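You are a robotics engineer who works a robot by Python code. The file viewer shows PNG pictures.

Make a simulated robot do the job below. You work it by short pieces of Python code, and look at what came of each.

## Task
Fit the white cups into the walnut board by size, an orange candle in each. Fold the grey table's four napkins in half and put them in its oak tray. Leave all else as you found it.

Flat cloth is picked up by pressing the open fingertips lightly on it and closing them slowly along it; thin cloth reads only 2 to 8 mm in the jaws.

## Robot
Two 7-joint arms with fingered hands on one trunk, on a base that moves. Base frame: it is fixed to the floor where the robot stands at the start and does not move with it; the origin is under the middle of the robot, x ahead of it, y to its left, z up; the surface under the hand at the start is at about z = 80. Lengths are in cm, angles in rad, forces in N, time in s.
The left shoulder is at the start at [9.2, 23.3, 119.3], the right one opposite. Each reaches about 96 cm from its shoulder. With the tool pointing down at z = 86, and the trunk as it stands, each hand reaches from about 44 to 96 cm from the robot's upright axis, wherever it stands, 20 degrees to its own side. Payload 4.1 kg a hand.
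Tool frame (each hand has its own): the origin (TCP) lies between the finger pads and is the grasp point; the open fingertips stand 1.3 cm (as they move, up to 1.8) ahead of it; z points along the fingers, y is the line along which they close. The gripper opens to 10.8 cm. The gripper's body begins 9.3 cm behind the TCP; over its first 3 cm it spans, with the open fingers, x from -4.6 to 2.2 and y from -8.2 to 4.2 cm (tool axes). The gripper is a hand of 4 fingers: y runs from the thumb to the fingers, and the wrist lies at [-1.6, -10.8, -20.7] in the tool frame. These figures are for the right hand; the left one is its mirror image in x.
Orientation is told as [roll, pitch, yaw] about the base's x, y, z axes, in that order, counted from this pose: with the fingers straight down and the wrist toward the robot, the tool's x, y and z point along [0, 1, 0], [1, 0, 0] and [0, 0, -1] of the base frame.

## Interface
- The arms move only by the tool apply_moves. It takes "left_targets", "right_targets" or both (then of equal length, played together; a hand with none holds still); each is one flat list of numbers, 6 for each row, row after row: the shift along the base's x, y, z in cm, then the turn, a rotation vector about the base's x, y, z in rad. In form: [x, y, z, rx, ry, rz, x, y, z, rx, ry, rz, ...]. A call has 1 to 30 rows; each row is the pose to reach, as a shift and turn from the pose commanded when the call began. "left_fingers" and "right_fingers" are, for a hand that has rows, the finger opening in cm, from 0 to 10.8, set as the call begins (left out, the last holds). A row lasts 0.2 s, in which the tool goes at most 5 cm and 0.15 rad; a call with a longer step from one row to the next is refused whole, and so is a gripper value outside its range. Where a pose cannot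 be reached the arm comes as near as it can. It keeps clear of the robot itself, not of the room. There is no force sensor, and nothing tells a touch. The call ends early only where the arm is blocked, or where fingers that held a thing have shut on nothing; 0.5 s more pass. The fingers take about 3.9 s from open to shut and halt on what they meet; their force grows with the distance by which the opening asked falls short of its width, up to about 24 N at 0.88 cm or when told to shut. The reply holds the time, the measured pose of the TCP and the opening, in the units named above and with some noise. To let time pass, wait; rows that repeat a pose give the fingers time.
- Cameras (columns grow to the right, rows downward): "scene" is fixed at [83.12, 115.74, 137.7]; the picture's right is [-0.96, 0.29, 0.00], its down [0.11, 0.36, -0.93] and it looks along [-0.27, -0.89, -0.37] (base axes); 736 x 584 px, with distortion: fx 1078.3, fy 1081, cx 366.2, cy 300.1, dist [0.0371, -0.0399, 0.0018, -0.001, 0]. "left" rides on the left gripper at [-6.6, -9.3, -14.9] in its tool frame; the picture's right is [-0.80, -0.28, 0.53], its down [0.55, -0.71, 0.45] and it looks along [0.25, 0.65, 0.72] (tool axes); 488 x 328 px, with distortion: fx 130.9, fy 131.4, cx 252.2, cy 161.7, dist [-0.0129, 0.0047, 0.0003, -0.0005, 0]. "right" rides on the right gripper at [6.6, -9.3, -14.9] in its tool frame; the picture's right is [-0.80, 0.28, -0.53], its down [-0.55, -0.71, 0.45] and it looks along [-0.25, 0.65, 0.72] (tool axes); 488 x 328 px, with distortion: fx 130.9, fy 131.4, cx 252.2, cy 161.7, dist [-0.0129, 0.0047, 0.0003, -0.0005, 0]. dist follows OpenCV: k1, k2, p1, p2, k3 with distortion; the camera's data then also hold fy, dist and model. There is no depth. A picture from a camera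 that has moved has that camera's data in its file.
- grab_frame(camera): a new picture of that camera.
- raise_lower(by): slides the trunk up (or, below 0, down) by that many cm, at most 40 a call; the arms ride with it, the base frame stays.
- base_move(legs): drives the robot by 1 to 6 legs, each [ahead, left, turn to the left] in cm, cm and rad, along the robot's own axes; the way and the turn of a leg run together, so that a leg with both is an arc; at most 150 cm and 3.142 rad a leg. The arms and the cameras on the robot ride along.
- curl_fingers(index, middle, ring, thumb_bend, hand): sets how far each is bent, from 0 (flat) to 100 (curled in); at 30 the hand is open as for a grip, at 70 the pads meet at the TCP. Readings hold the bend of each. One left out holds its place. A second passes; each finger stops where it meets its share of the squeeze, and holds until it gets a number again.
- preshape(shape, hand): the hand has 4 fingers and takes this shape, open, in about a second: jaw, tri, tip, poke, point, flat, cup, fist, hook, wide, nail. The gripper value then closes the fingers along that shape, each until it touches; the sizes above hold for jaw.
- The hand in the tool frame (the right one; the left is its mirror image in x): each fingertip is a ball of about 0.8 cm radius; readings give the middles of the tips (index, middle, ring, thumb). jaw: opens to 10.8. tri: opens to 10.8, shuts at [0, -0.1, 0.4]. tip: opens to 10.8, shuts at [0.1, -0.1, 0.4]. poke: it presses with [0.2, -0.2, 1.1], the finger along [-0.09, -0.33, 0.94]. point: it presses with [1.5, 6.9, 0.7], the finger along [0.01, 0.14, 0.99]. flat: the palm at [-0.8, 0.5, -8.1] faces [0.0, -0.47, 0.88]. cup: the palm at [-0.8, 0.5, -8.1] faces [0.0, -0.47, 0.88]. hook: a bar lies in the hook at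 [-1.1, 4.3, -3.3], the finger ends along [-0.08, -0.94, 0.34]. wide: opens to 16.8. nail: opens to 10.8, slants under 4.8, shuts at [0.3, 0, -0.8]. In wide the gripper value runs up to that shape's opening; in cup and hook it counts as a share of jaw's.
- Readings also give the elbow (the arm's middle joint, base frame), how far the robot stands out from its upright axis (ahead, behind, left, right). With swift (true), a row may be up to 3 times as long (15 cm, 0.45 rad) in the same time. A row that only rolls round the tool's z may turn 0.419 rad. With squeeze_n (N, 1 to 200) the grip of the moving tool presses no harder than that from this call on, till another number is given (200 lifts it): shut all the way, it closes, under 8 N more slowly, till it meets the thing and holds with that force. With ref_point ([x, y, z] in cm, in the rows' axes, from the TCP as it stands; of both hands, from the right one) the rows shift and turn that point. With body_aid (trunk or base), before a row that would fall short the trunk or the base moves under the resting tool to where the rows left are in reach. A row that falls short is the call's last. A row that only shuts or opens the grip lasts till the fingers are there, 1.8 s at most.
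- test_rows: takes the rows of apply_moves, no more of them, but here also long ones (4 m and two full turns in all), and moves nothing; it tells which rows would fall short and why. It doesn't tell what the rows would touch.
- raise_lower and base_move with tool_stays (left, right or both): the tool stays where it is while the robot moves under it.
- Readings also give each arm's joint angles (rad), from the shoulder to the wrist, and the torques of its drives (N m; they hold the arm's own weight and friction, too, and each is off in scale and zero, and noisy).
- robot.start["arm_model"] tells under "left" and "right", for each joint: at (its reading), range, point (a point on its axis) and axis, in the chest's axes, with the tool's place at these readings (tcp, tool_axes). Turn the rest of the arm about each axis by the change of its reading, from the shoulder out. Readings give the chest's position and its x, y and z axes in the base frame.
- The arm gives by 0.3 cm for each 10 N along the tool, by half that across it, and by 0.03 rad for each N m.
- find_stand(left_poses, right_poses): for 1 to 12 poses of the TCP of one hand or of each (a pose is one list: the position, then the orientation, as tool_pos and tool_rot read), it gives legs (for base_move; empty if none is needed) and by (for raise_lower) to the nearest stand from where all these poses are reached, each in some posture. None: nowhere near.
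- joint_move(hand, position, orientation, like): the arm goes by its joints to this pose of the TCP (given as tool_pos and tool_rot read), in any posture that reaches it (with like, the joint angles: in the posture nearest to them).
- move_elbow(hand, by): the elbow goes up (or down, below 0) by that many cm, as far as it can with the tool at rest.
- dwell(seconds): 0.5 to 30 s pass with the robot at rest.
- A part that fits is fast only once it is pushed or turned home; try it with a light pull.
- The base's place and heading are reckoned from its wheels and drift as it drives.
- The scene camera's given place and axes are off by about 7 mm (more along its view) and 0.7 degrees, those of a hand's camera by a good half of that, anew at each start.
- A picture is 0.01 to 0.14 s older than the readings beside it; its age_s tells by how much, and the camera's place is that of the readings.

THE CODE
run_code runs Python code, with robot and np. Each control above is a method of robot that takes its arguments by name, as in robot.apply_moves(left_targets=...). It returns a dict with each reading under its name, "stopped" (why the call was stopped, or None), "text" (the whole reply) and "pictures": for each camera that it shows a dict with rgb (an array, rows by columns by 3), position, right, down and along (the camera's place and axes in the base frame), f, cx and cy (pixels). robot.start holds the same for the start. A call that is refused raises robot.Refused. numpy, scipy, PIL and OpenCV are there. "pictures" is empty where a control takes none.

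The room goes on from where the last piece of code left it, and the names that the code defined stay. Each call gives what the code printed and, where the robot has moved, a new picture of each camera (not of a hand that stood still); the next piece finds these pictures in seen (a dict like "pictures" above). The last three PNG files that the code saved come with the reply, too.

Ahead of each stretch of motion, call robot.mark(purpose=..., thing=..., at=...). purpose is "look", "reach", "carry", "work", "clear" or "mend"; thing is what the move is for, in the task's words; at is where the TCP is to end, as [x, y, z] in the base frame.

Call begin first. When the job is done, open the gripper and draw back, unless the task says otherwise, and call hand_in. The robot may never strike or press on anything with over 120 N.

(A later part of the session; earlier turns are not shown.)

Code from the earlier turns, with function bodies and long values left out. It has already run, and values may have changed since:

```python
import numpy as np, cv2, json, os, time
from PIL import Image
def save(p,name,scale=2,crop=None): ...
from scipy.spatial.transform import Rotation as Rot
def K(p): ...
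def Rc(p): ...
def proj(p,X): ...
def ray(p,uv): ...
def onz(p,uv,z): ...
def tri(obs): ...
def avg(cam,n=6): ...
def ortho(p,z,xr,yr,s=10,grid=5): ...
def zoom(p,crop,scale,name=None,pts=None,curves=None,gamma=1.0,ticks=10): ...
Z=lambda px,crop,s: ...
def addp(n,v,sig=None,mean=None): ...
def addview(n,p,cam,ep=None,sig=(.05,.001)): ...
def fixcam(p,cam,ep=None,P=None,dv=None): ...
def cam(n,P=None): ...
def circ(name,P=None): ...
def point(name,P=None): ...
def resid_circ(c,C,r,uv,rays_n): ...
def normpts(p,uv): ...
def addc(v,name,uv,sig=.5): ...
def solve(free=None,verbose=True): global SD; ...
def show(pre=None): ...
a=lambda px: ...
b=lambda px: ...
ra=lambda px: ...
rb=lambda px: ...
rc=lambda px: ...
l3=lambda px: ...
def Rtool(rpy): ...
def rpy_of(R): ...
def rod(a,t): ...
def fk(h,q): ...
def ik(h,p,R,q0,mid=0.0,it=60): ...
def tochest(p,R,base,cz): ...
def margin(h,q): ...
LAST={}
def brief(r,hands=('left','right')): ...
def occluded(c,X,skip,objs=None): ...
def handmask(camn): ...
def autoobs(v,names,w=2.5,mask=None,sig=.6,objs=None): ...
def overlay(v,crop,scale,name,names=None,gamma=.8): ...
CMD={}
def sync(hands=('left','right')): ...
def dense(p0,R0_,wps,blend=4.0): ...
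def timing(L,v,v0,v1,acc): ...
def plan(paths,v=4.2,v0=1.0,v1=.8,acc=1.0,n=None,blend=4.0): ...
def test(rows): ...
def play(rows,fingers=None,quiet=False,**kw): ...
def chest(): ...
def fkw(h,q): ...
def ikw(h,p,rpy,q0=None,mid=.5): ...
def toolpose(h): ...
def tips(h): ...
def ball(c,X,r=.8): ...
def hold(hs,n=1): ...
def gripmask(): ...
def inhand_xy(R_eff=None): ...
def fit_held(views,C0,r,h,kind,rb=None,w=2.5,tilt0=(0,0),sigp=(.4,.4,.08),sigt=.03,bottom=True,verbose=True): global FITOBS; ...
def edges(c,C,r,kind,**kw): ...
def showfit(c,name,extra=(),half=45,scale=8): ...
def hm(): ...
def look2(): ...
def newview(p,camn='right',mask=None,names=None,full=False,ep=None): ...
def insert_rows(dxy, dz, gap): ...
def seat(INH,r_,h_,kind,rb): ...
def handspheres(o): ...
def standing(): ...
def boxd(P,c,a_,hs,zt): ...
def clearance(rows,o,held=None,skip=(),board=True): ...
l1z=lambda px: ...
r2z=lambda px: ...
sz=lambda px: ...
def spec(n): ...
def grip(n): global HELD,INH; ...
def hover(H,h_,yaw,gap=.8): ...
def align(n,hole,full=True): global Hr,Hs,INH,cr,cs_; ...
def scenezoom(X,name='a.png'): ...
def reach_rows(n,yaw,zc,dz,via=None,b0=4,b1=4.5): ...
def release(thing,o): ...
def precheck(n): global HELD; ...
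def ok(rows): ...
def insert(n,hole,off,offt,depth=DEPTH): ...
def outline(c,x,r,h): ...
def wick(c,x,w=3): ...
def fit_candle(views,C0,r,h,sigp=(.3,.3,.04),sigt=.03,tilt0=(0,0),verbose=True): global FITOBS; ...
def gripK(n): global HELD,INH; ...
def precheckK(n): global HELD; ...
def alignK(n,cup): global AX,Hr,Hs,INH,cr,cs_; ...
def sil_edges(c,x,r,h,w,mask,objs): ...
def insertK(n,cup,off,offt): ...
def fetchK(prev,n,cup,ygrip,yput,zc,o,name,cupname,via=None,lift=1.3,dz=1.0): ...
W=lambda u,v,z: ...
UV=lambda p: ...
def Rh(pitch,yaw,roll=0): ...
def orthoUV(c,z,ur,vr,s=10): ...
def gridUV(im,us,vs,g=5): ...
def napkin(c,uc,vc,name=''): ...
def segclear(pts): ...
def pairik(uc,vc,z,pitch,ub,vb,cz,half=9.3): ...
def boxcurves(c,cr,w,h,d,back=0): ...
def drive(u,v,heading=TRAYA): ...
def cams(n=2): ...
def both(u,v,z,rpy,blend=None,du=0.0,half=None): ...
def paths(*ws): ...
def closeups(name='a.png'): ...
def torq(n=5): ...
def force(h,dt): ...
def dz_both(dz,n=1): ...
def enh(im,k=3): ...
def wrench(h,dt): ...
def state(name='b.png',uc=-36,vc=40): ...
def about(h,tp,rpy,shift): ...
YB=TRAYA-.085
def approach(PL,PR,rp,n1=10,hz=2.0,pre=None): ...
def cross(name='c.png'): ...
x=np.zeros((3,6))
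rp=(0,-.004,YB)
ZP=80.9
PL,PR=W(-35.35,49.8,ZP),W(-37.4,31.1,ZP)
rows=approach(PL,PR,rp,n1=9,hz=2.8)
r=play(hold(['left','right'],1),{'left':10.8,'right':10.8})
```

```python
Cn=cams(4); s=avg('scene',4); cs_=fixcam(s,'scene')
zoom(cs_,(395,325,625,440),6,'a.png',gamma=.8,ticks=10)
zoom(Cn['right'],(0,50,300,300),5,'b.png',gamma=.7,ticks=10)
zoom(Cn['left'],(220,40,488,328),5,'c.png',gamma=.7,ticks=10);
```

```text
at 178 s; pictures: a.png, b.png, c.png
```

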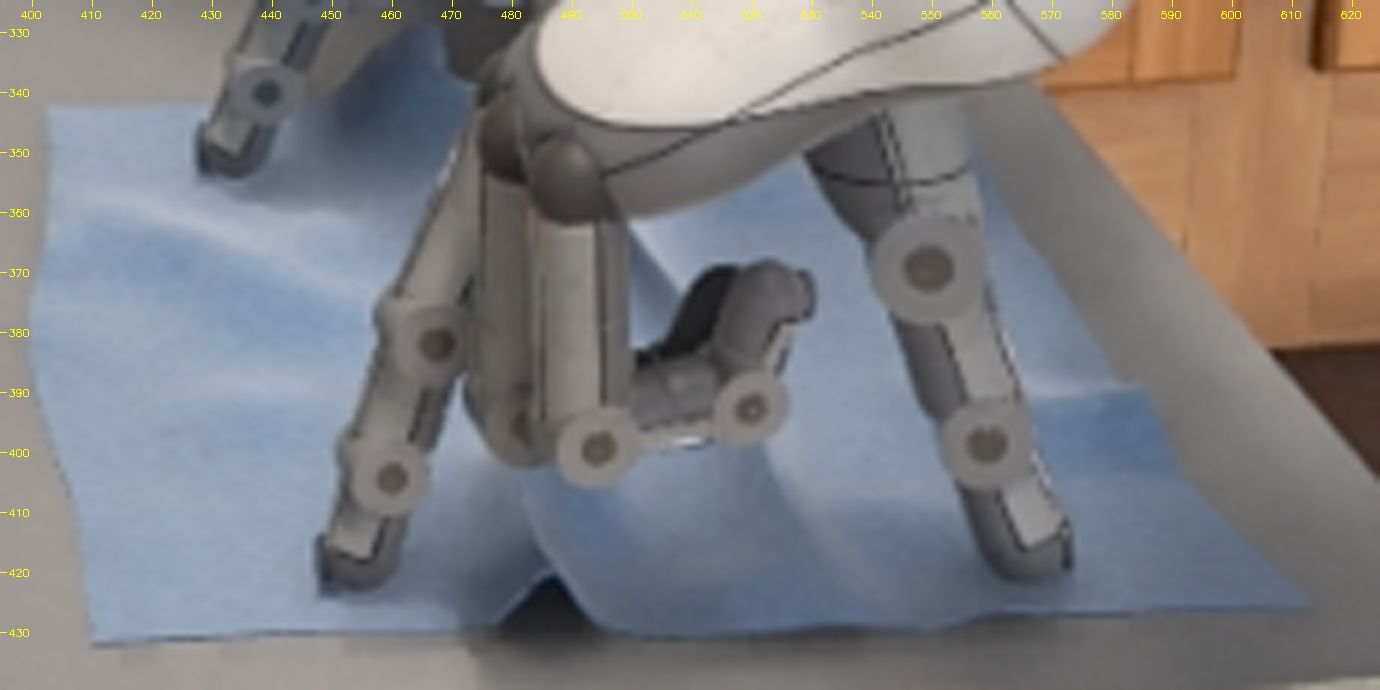

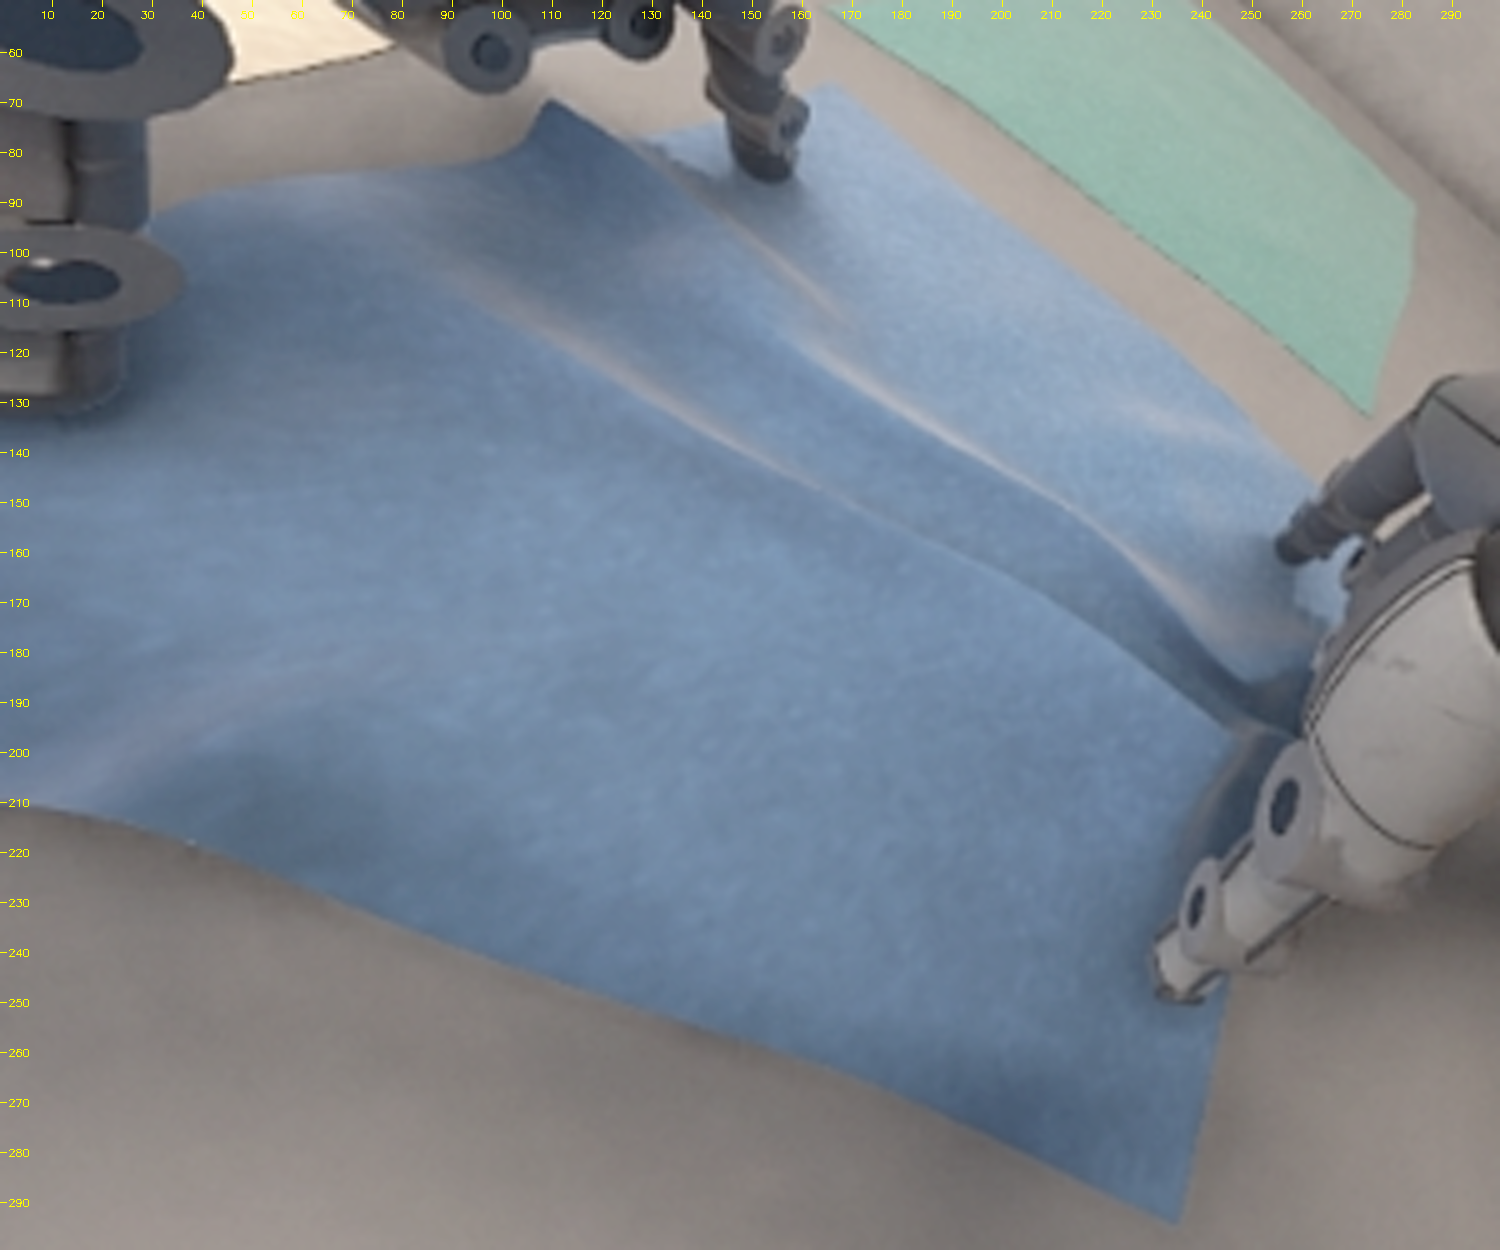

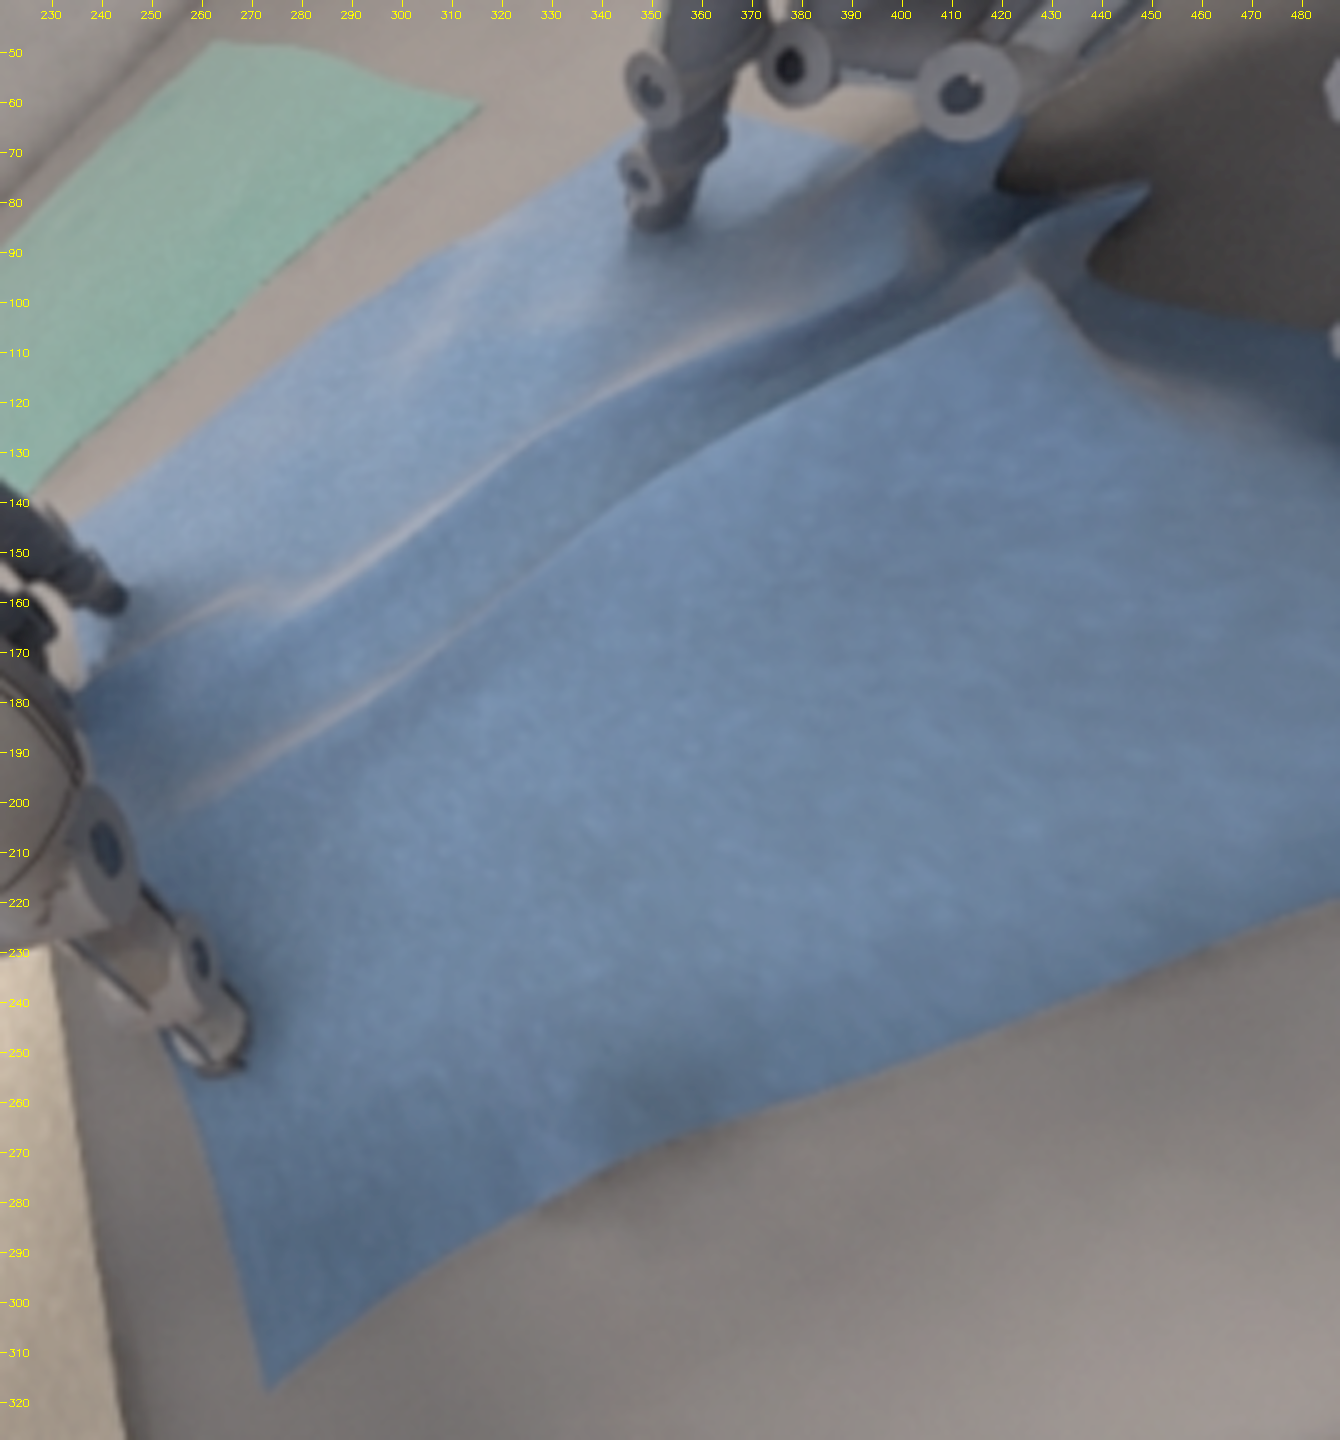

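```python
robot.mark(purpose='mend',thing='blue napkin (pull the stray ruck out)',at=W(-37.7,49.8,83.6).round(1).tolist())
h='left'; tp=np.array(LAST[h+'_fingertips'][3]); rp=(0,-.11,YB); p0,R0c=CMD[h]
def rowsfrom(h,poses):
    p0,Rc_=CMD[h]; return np.array([np.r_[np.array(p)-p0,Rot.from_matrix(Rtool(q)@Rc_.T).as_rotvec()] for p,q in poses])
Ub=np.r_[Rtool((0,0,YB))[:2,1],0]
pl=[(about(h,tp,(0,-.06,YB),[0,0,.02]),(0,-.06,YB)),(about(h,tp,rp,[0,0,.03]),rp),(about(h,tp,rp,[0,0,.03]),rp),(about(h,tp,rp,-1.2*Ub+[0,0,.03]),rp),(about(h,tp,rp,-2.4*Ub+[0,0,.03]),rp),(about(h,tp,rp,-2.4*Ub+[0,0,.03]),rp),
    (about(h,tp,(0,-.08,YB),-2.4*Ub+[0,0,1.0]),(0,-.08,YB)),(about(h,tp,(0,-.03,YB),-2.4*Ub+[0,0,2.2]),(0,-.03,YB)),(about(h,tp,(0,-.004,YB),-2.4*Ub+[0,0,2.9]),(0,-.004,YB))]
xr=np.zeros((9,6)); xr[:,2]=[0,0,0,0,0,0,1.1,2.3,3.0]
r=play({'left':rowsfrom('left',pl),'right':xr}); print(r['left_fingertips'],r['right_fingertips'])
s=avg('scene',2); zoom(s,(380,310,660,450),5,'a.png',gamma=.8,ticks=0); Cn=state()
```

```text
t=180.6 stopped=None base=[-12.77, -12.64, -0.125]
 left pos [34.36, 15.27, 83.8] rot [-0.002, -0.007, -0.204] open 10.6 bend [31.0, 93.0, 95.0, 30.0] q [ 0.8   1.64 -1.18  2.38 -2.45  0.87 -1.87]
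 right pos [32.56, -3.53, 83.91] rot [-0.002, 0.0, -0.197] open 10.05 bend [30.0, 93.0, 95.0, 32.0] q [ 1.53  0.15 -1.48  1.8  -2.28  1.69 -1.1 ]
   err left [-0.05  0.01  0.  ] [-0.003 -0.003 -0.003]
   err right [-0.01  0.02  0.01] [-0.001  0.004  0.004]
[[0.04, 5.98, 0.45], [0.9, -0.43, -5.1], [2.69, -0.67, -5.96], [0.74, -6.13, 0.19]] [[-0.07, 6.05, 0.28], [-0.92, -0.45, -5.1], [-2.71, -0.76, -5.96], [-0.76, -6.15, 0.2]]
at 181 s; pictures: scene, right, left, a.png, b.png
```

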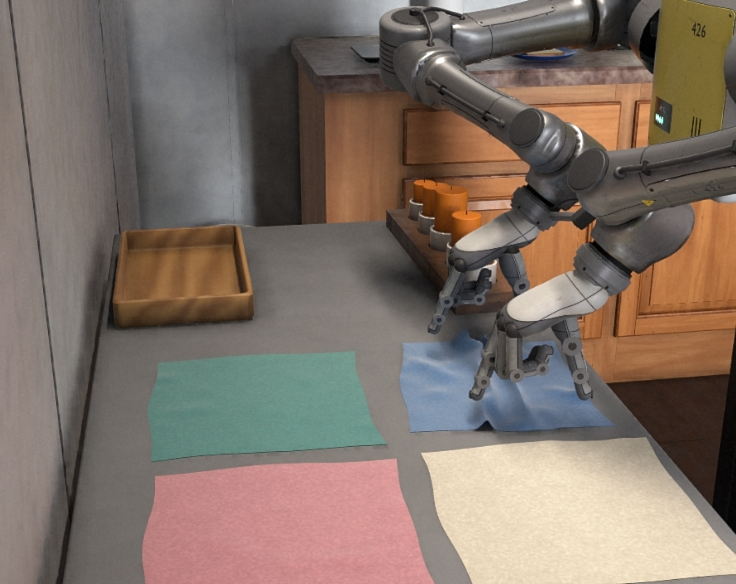

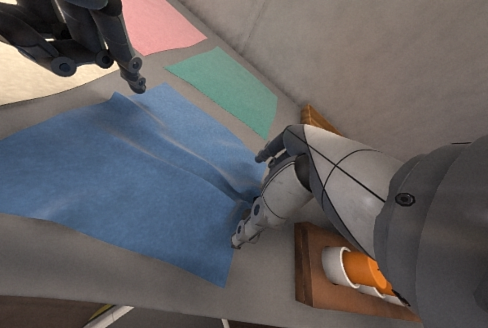

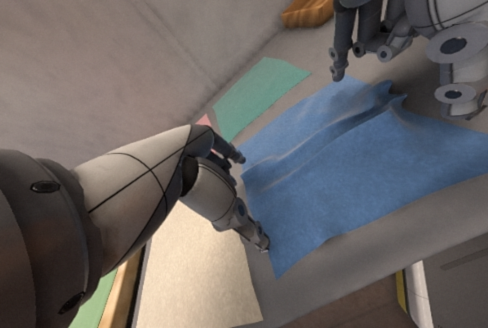

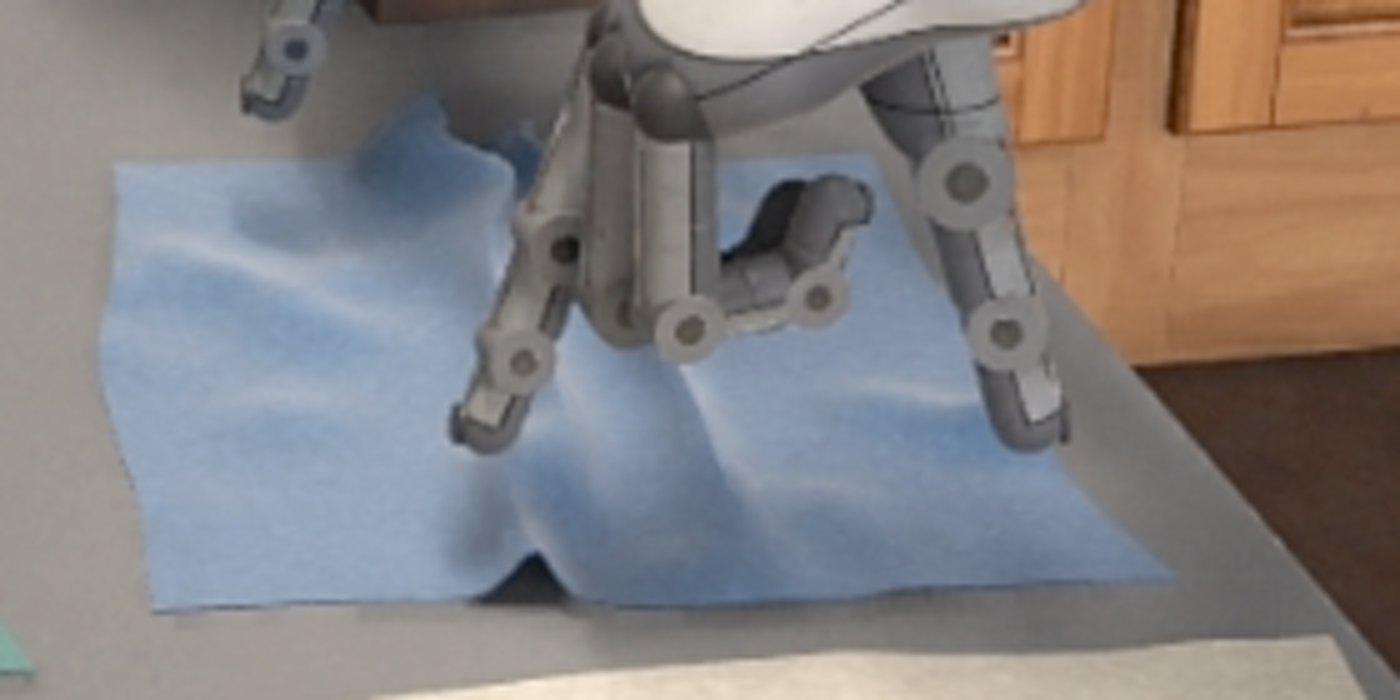

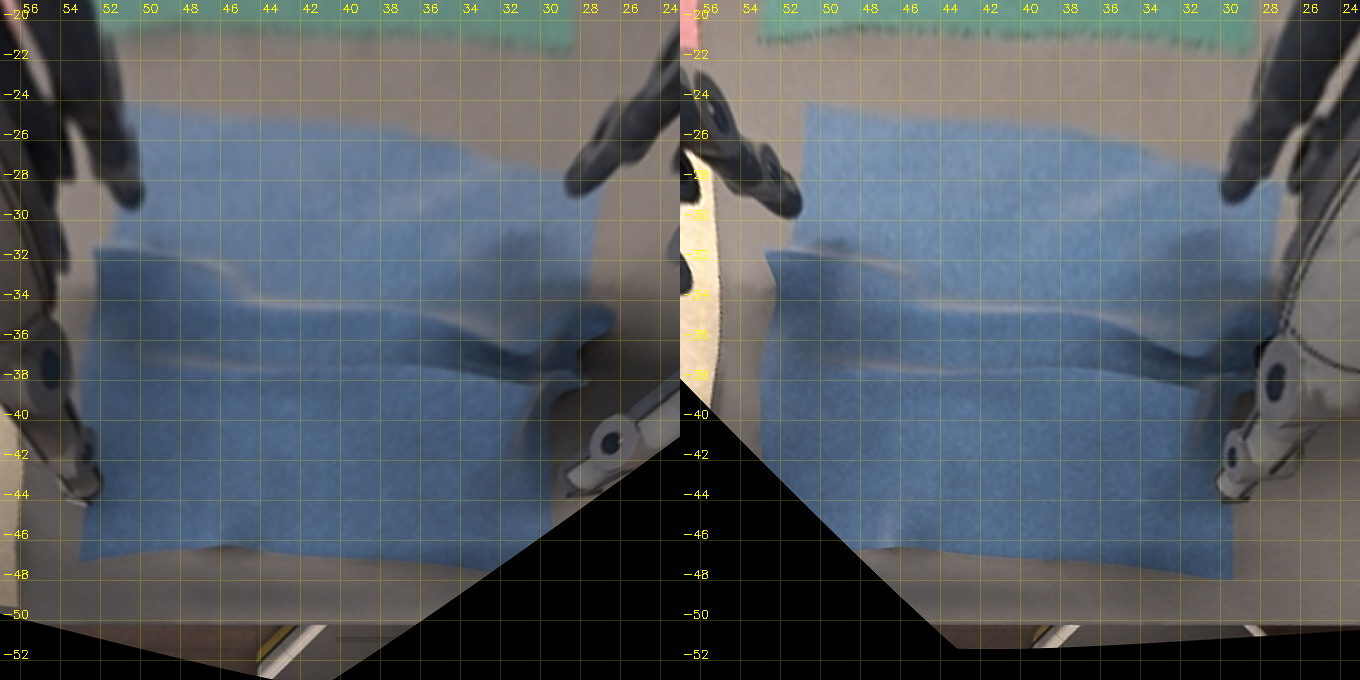

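```python
import time
state('b.png')
```

```text
at 183 s; pictures: b.png
```

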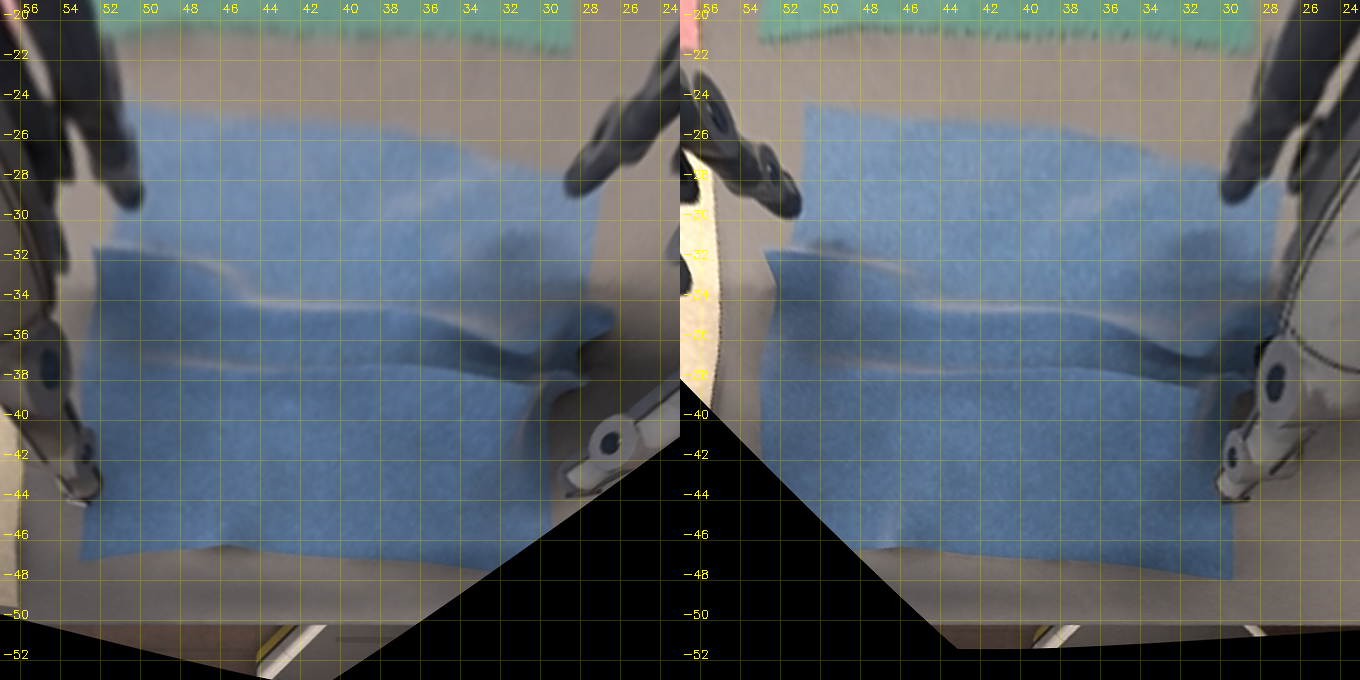

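```python
s=avg('scene',3)
Image.fromarray(cv2.resize(s['rgb'],None,fx=2,fy=2,interpolation=cv2.INTER_CUBIC)).save('s.png')
cross('c.png')
Cn=cams(2)
Image.fromarray(np.concatenate([cv2.resize(Cn[k]['rgb'],None,fx=2,fy=2,interpolation=cv2.INTER_CUBIC) for k in ('left','right')],1)).save('h.png')
for h in ('left','right'):
    print(h, [ (np.round(UV(t),2), round(t[2],2)) for t in tips(h)], LAST[h+'_bend'])
print(LAST.keys())
```

```text
left [(array([-31.83,  49.51]), np.float64(83.39)), (array([-38.18,  50.95]), np.float64(88.9)), (array([-38.26,  52.76]), np.float64(89.75)), (array([-43.83,  51.28]), np.float64(83.57))] [31.0, 93.0, 95.0, 30.0]
right [(array([-31.39,  30.56]), np.float64(83.63)), (array([-37.94,  30.25]), np.float64(89.01)), (array([-38.39,  28.49]), np.float64(89.88)), (array([-43.61,  30.86]), np.float64(83.71))] [30.0, 93.0, 95.0, 32.0]
dict_keys(['stopped', 'time_s', 'left_tool_pos', 'left_tool_rot', 'left_opening', 'left_shape', 'left_bend', 'left_fingertips', 'left_joint angles', 'left_joint torques', 'left_elbow', 'right_tool_pos', 'right_tool_rot', 'right_opening', 'right_shape', 'right_bend', 'right_fingertips', 'right_joint angles', 'right_joint torques', 'right_elbow', 'trunk travel left (down, up)', 'robot x, y, heading', 'stands out', 'chest position', 'chest axes', "left joints allow a turn about the tool's z of", "right joints allow a turn about the tool's z of", 'stopped in row 5 (right hand)'])
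at 186 s; pictures: s.png, c.png, h.png
```

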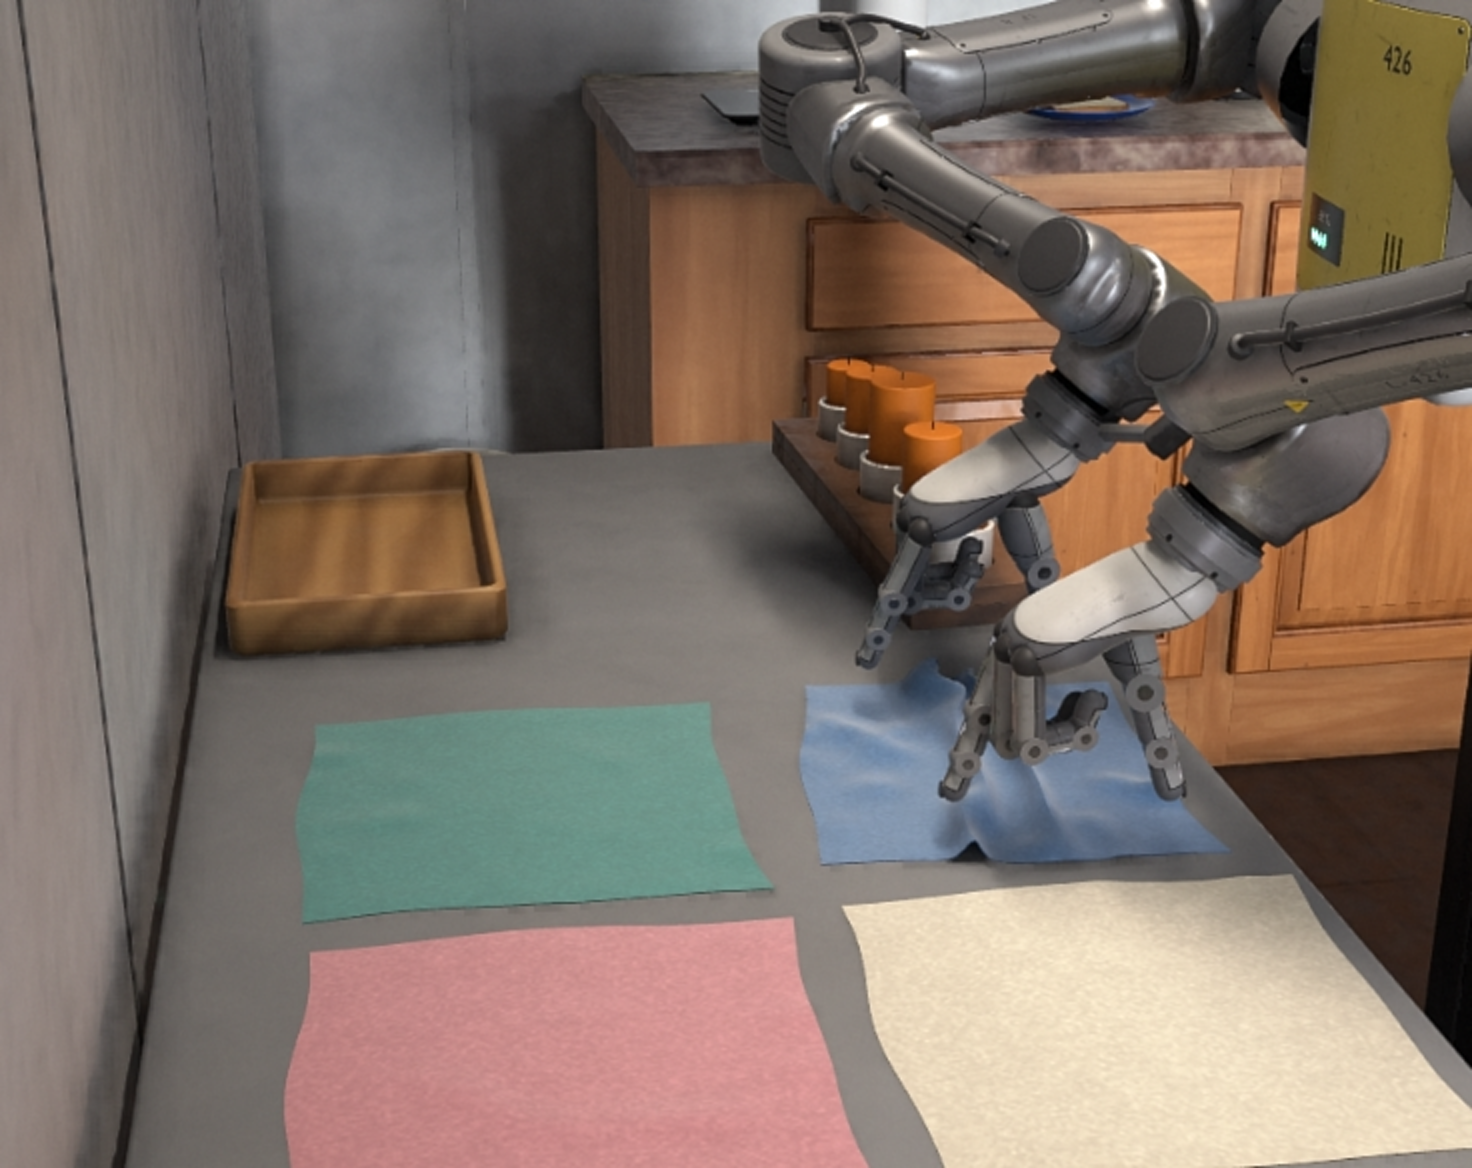

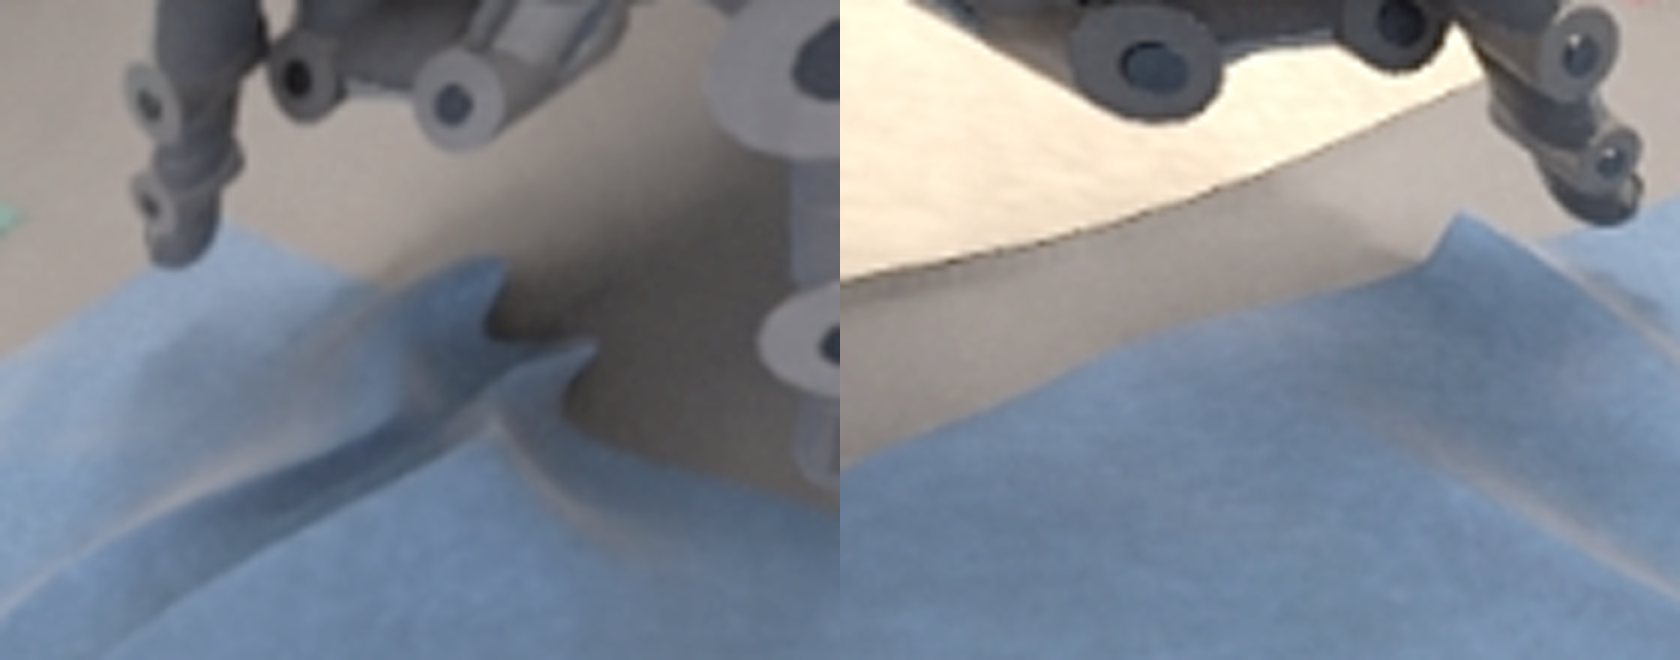

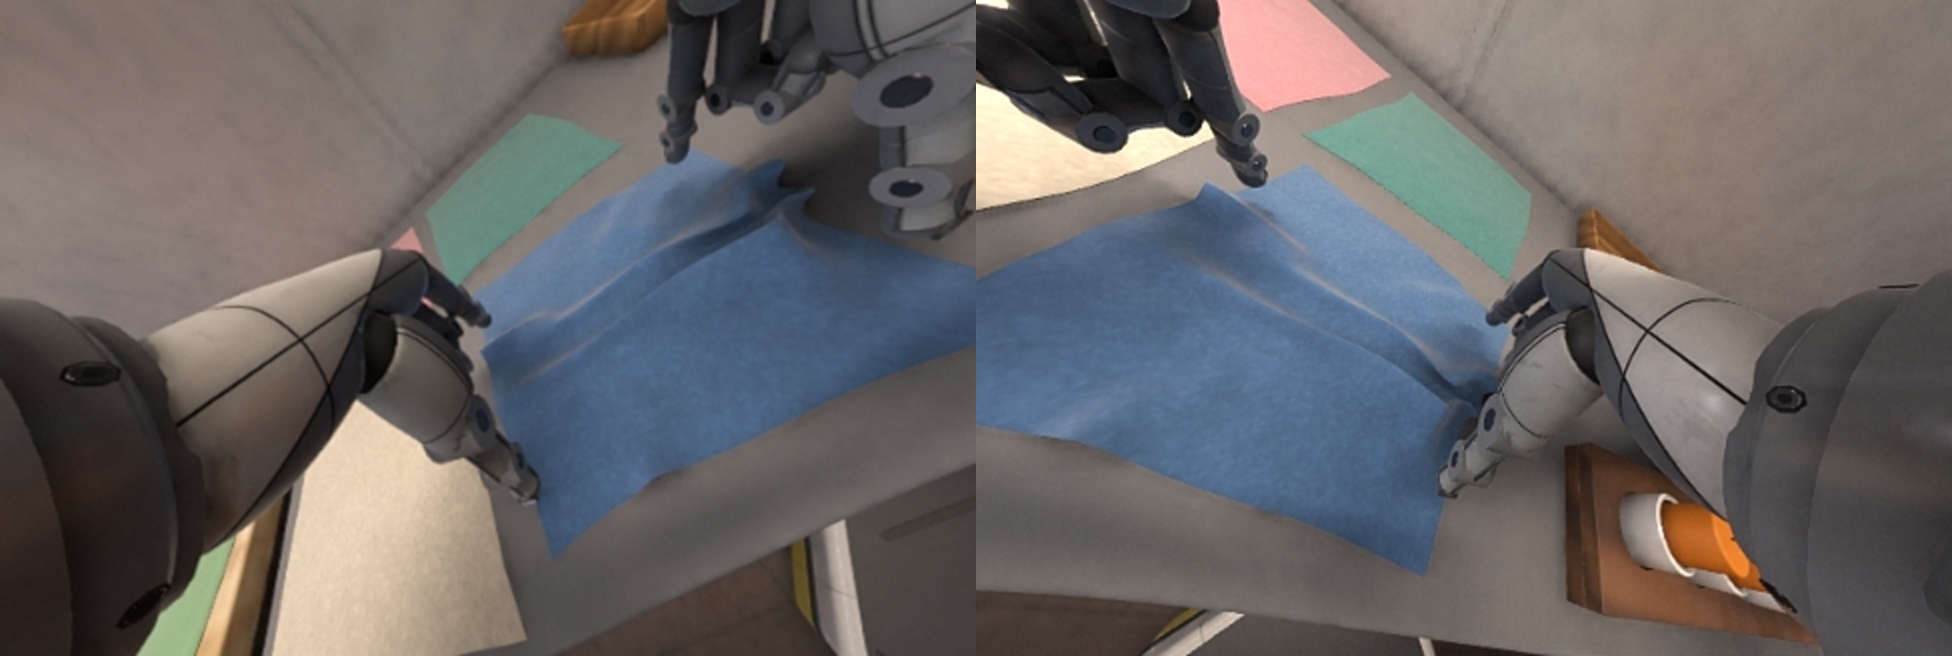

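```python
t0=time.time()
s=avg('scene',8)
print('wall',time.time()-t0)
zoom(s,(390,315,625,445),7,'a.png',gamma=.9)
Cn=cams(6)
zoom(Cn['right'],(20,70,200,170),8,'b.png',gamma=.8)
zoom(Cn['left'],(330,60,488,160),8,'c.png',gamma=.8)
```

```text
wall 13.423080205917358
at 189 s; pictures: a.png, b.png, c.png
```

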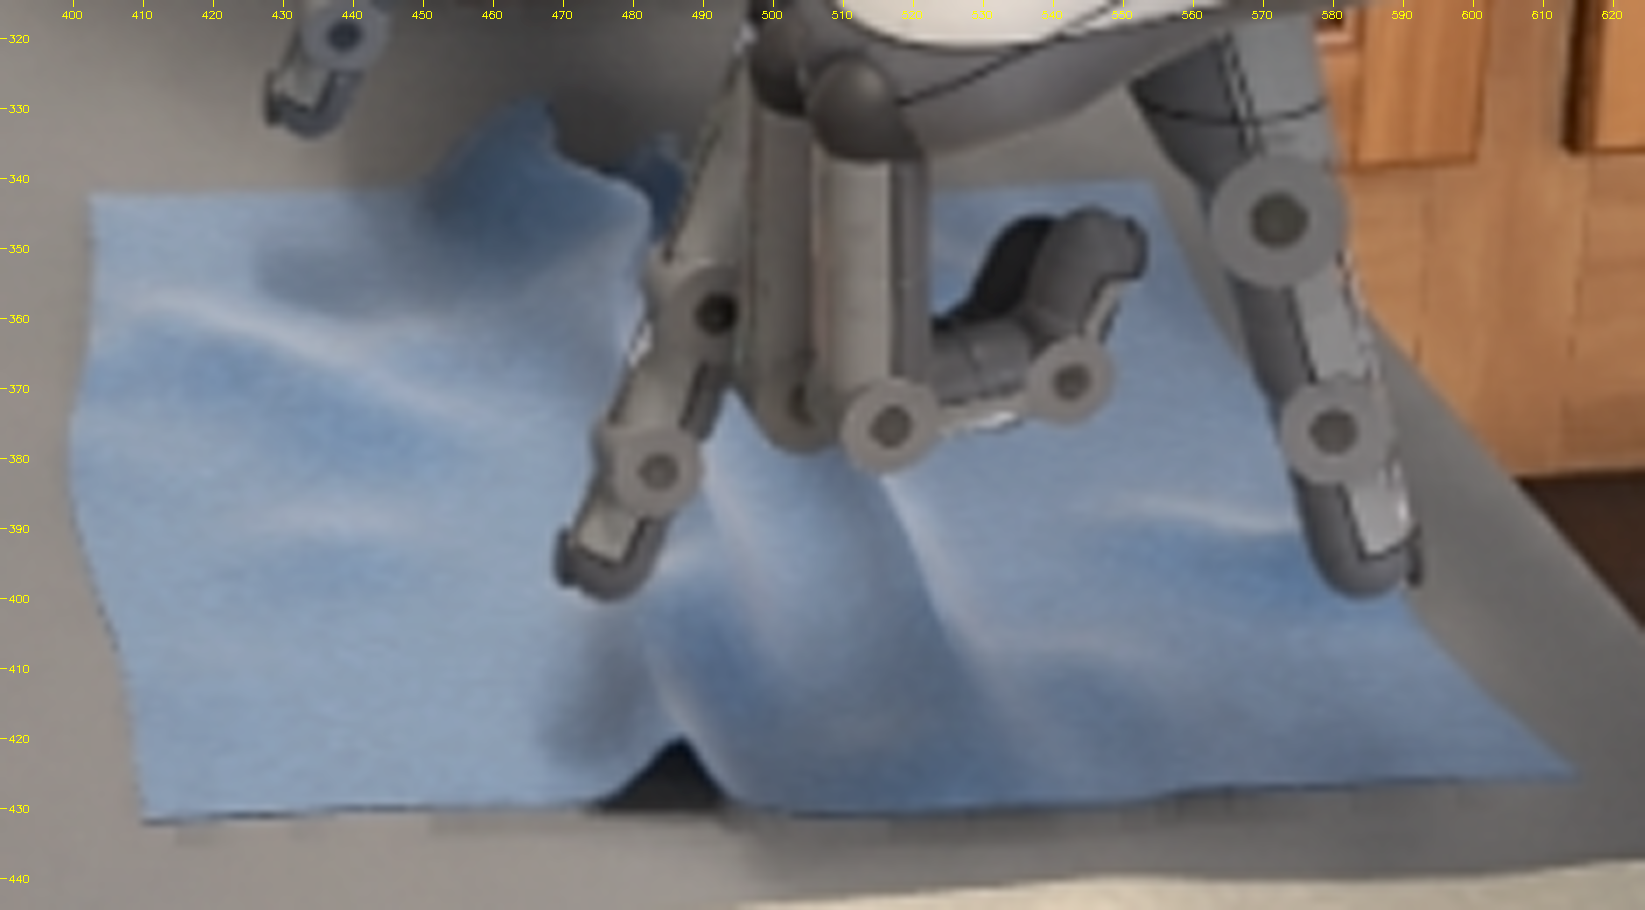

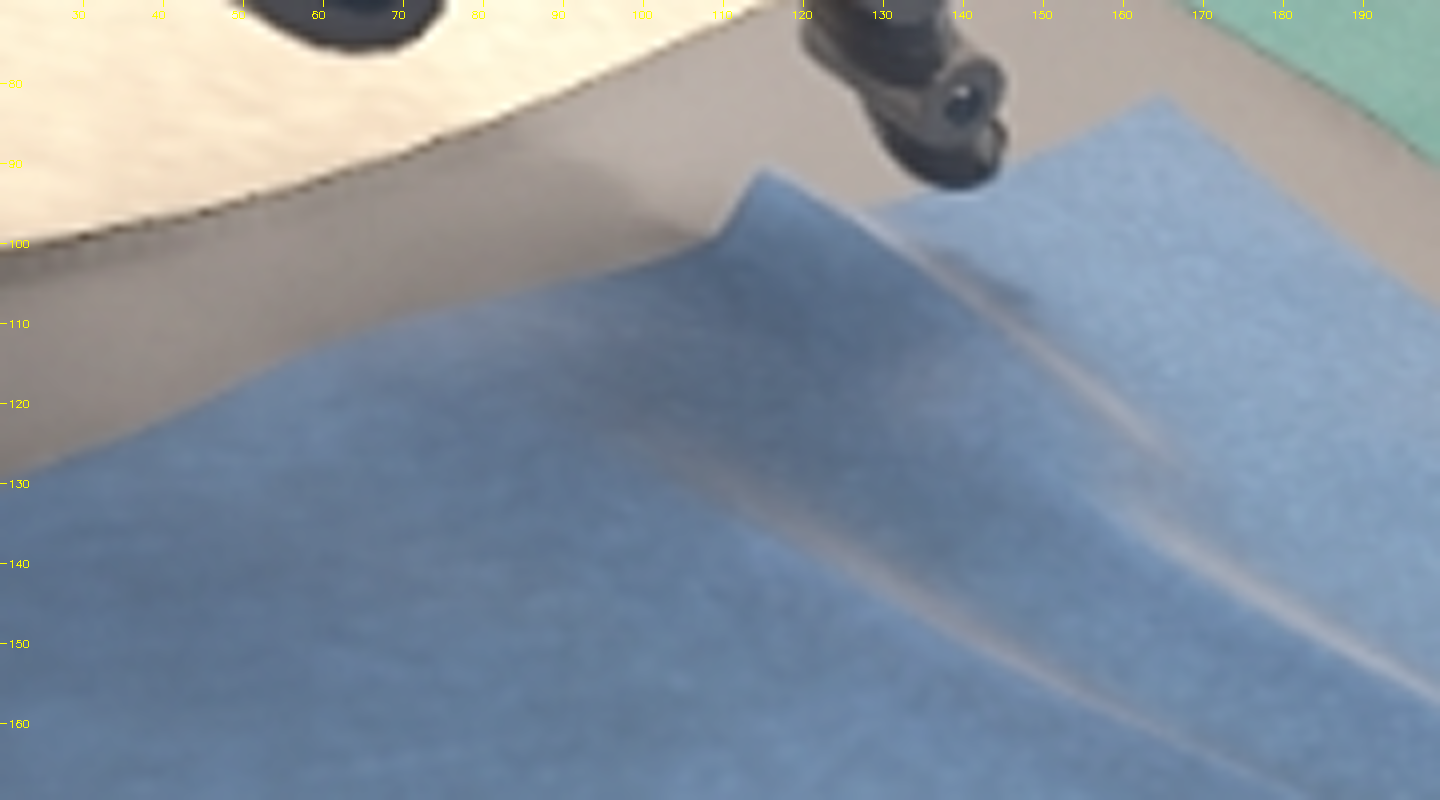

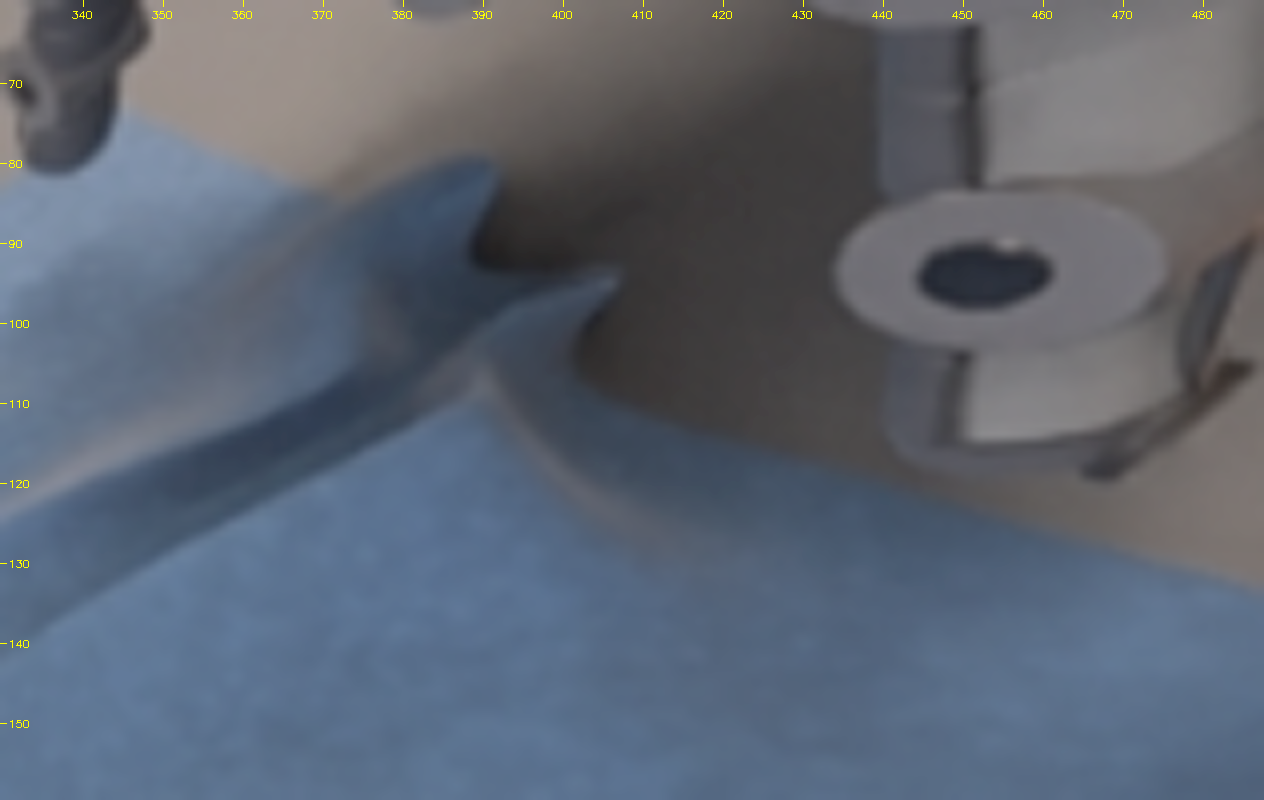

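```python
r=robot.grab_frame(camera='left')
print({k:v for k,v in r.items() if k!='pictures'})
P=np.array([robot.grab_frame(camera='left')['pictures']['left']['position'] for i in range(6)]); print(P, P.std(0))
print({h:(CMD[h][0].round(2), LAST[h+'_tool_pos'], LAST[h+'_tool_rot'], LAST[h+'_fingertips']) for h in ('left','right')})
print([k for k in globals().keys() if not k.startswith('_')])
```

```text
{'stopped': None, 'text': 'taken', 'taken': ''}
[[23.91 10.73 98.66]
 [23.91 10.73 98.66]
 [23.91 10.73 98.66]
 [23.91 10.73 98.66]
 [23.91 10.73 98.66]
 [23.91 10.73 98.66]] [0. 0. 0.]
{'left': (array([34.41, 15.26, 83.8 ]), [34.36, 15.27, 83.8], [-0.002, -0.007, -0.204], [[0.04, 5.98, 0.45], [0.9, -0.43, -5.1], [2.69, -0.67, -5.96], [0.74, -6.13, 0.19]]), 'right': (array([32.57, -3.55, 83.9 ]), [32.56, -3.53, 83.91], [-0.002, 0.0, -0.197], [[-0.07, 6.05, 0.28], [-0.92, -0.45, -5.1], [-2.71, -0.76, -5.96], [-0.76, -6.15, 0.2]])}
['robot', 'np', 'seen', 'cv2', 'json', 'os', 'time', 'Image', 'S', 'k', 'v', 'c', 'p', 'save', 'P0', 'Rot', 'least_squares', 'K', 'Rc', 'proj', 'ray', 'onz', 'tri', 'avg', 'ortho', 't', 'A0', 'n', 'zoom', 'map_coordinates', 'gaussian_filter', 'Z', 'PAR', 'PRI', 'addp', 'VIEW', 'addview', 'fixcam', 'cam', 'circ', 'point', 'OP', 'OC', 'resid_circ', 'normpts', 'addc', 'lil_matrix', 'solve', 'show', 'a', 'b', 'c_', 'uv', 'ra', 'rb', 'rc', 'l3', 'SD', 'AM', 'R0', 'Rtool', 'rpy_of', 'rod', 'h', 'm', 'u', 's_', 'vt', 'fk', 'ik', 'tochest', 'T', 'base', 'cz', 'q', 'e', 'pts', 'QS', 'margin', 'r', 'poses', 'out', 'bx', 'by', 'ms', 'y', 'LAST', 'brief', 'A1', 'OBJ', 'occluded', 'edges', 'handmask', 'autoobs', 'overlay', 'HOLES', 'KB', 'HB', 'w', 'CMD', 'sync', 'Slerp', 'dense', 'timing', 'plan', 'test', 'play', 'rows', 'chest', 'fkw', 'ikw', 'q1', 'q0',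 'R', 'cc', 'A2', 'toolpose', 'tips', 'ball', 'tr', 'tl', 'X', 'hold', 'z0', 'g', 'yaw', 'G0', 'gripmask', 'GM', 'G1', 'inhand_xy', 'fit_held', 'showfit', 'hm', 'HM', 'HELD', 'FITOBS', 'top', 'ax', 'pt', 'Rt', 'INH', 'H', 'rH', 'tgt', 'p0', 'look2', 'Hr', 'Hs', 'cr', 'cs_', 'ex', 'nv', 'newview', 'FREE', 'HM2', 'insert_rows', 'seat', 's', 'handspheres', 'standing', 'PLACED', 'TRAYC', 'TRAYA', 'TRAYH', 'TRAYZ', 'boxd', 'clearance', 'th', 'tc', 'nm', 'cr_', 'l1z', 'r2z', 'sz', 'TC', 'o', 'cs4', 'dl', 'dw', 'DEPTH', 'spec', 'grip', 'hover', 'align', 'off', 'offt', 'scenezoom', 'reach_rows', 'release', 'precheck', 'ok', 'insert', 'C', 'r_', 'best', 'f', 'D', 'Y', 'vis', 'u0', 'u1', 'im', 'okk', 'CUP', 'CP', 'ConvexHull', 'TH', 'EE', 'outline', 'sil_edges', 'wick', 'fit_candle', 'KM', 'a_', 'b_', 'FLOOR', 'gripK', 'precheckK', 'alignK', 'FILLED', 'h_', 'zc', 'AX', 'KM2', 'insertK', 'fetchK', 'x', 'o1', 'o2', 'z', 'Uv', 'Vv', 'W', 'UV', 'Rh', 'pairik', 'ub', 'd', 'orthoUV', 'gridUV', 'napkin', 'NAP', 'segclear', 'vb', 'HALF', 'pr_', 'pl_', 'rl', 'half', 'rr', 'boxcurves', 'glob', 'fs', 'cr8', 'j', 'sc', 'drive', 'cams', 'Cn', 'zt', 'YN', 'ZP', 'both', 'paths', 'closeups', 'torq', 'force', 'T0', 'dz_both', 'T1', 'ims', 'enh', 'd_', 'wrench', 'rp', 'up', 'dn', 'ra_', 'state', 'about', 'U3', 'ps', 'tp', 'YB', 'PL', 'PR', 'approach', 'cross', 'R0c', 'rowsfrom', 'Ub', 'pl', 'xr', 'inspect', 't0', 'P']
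at 191 s; pictures: none, as the robot has not moved
```

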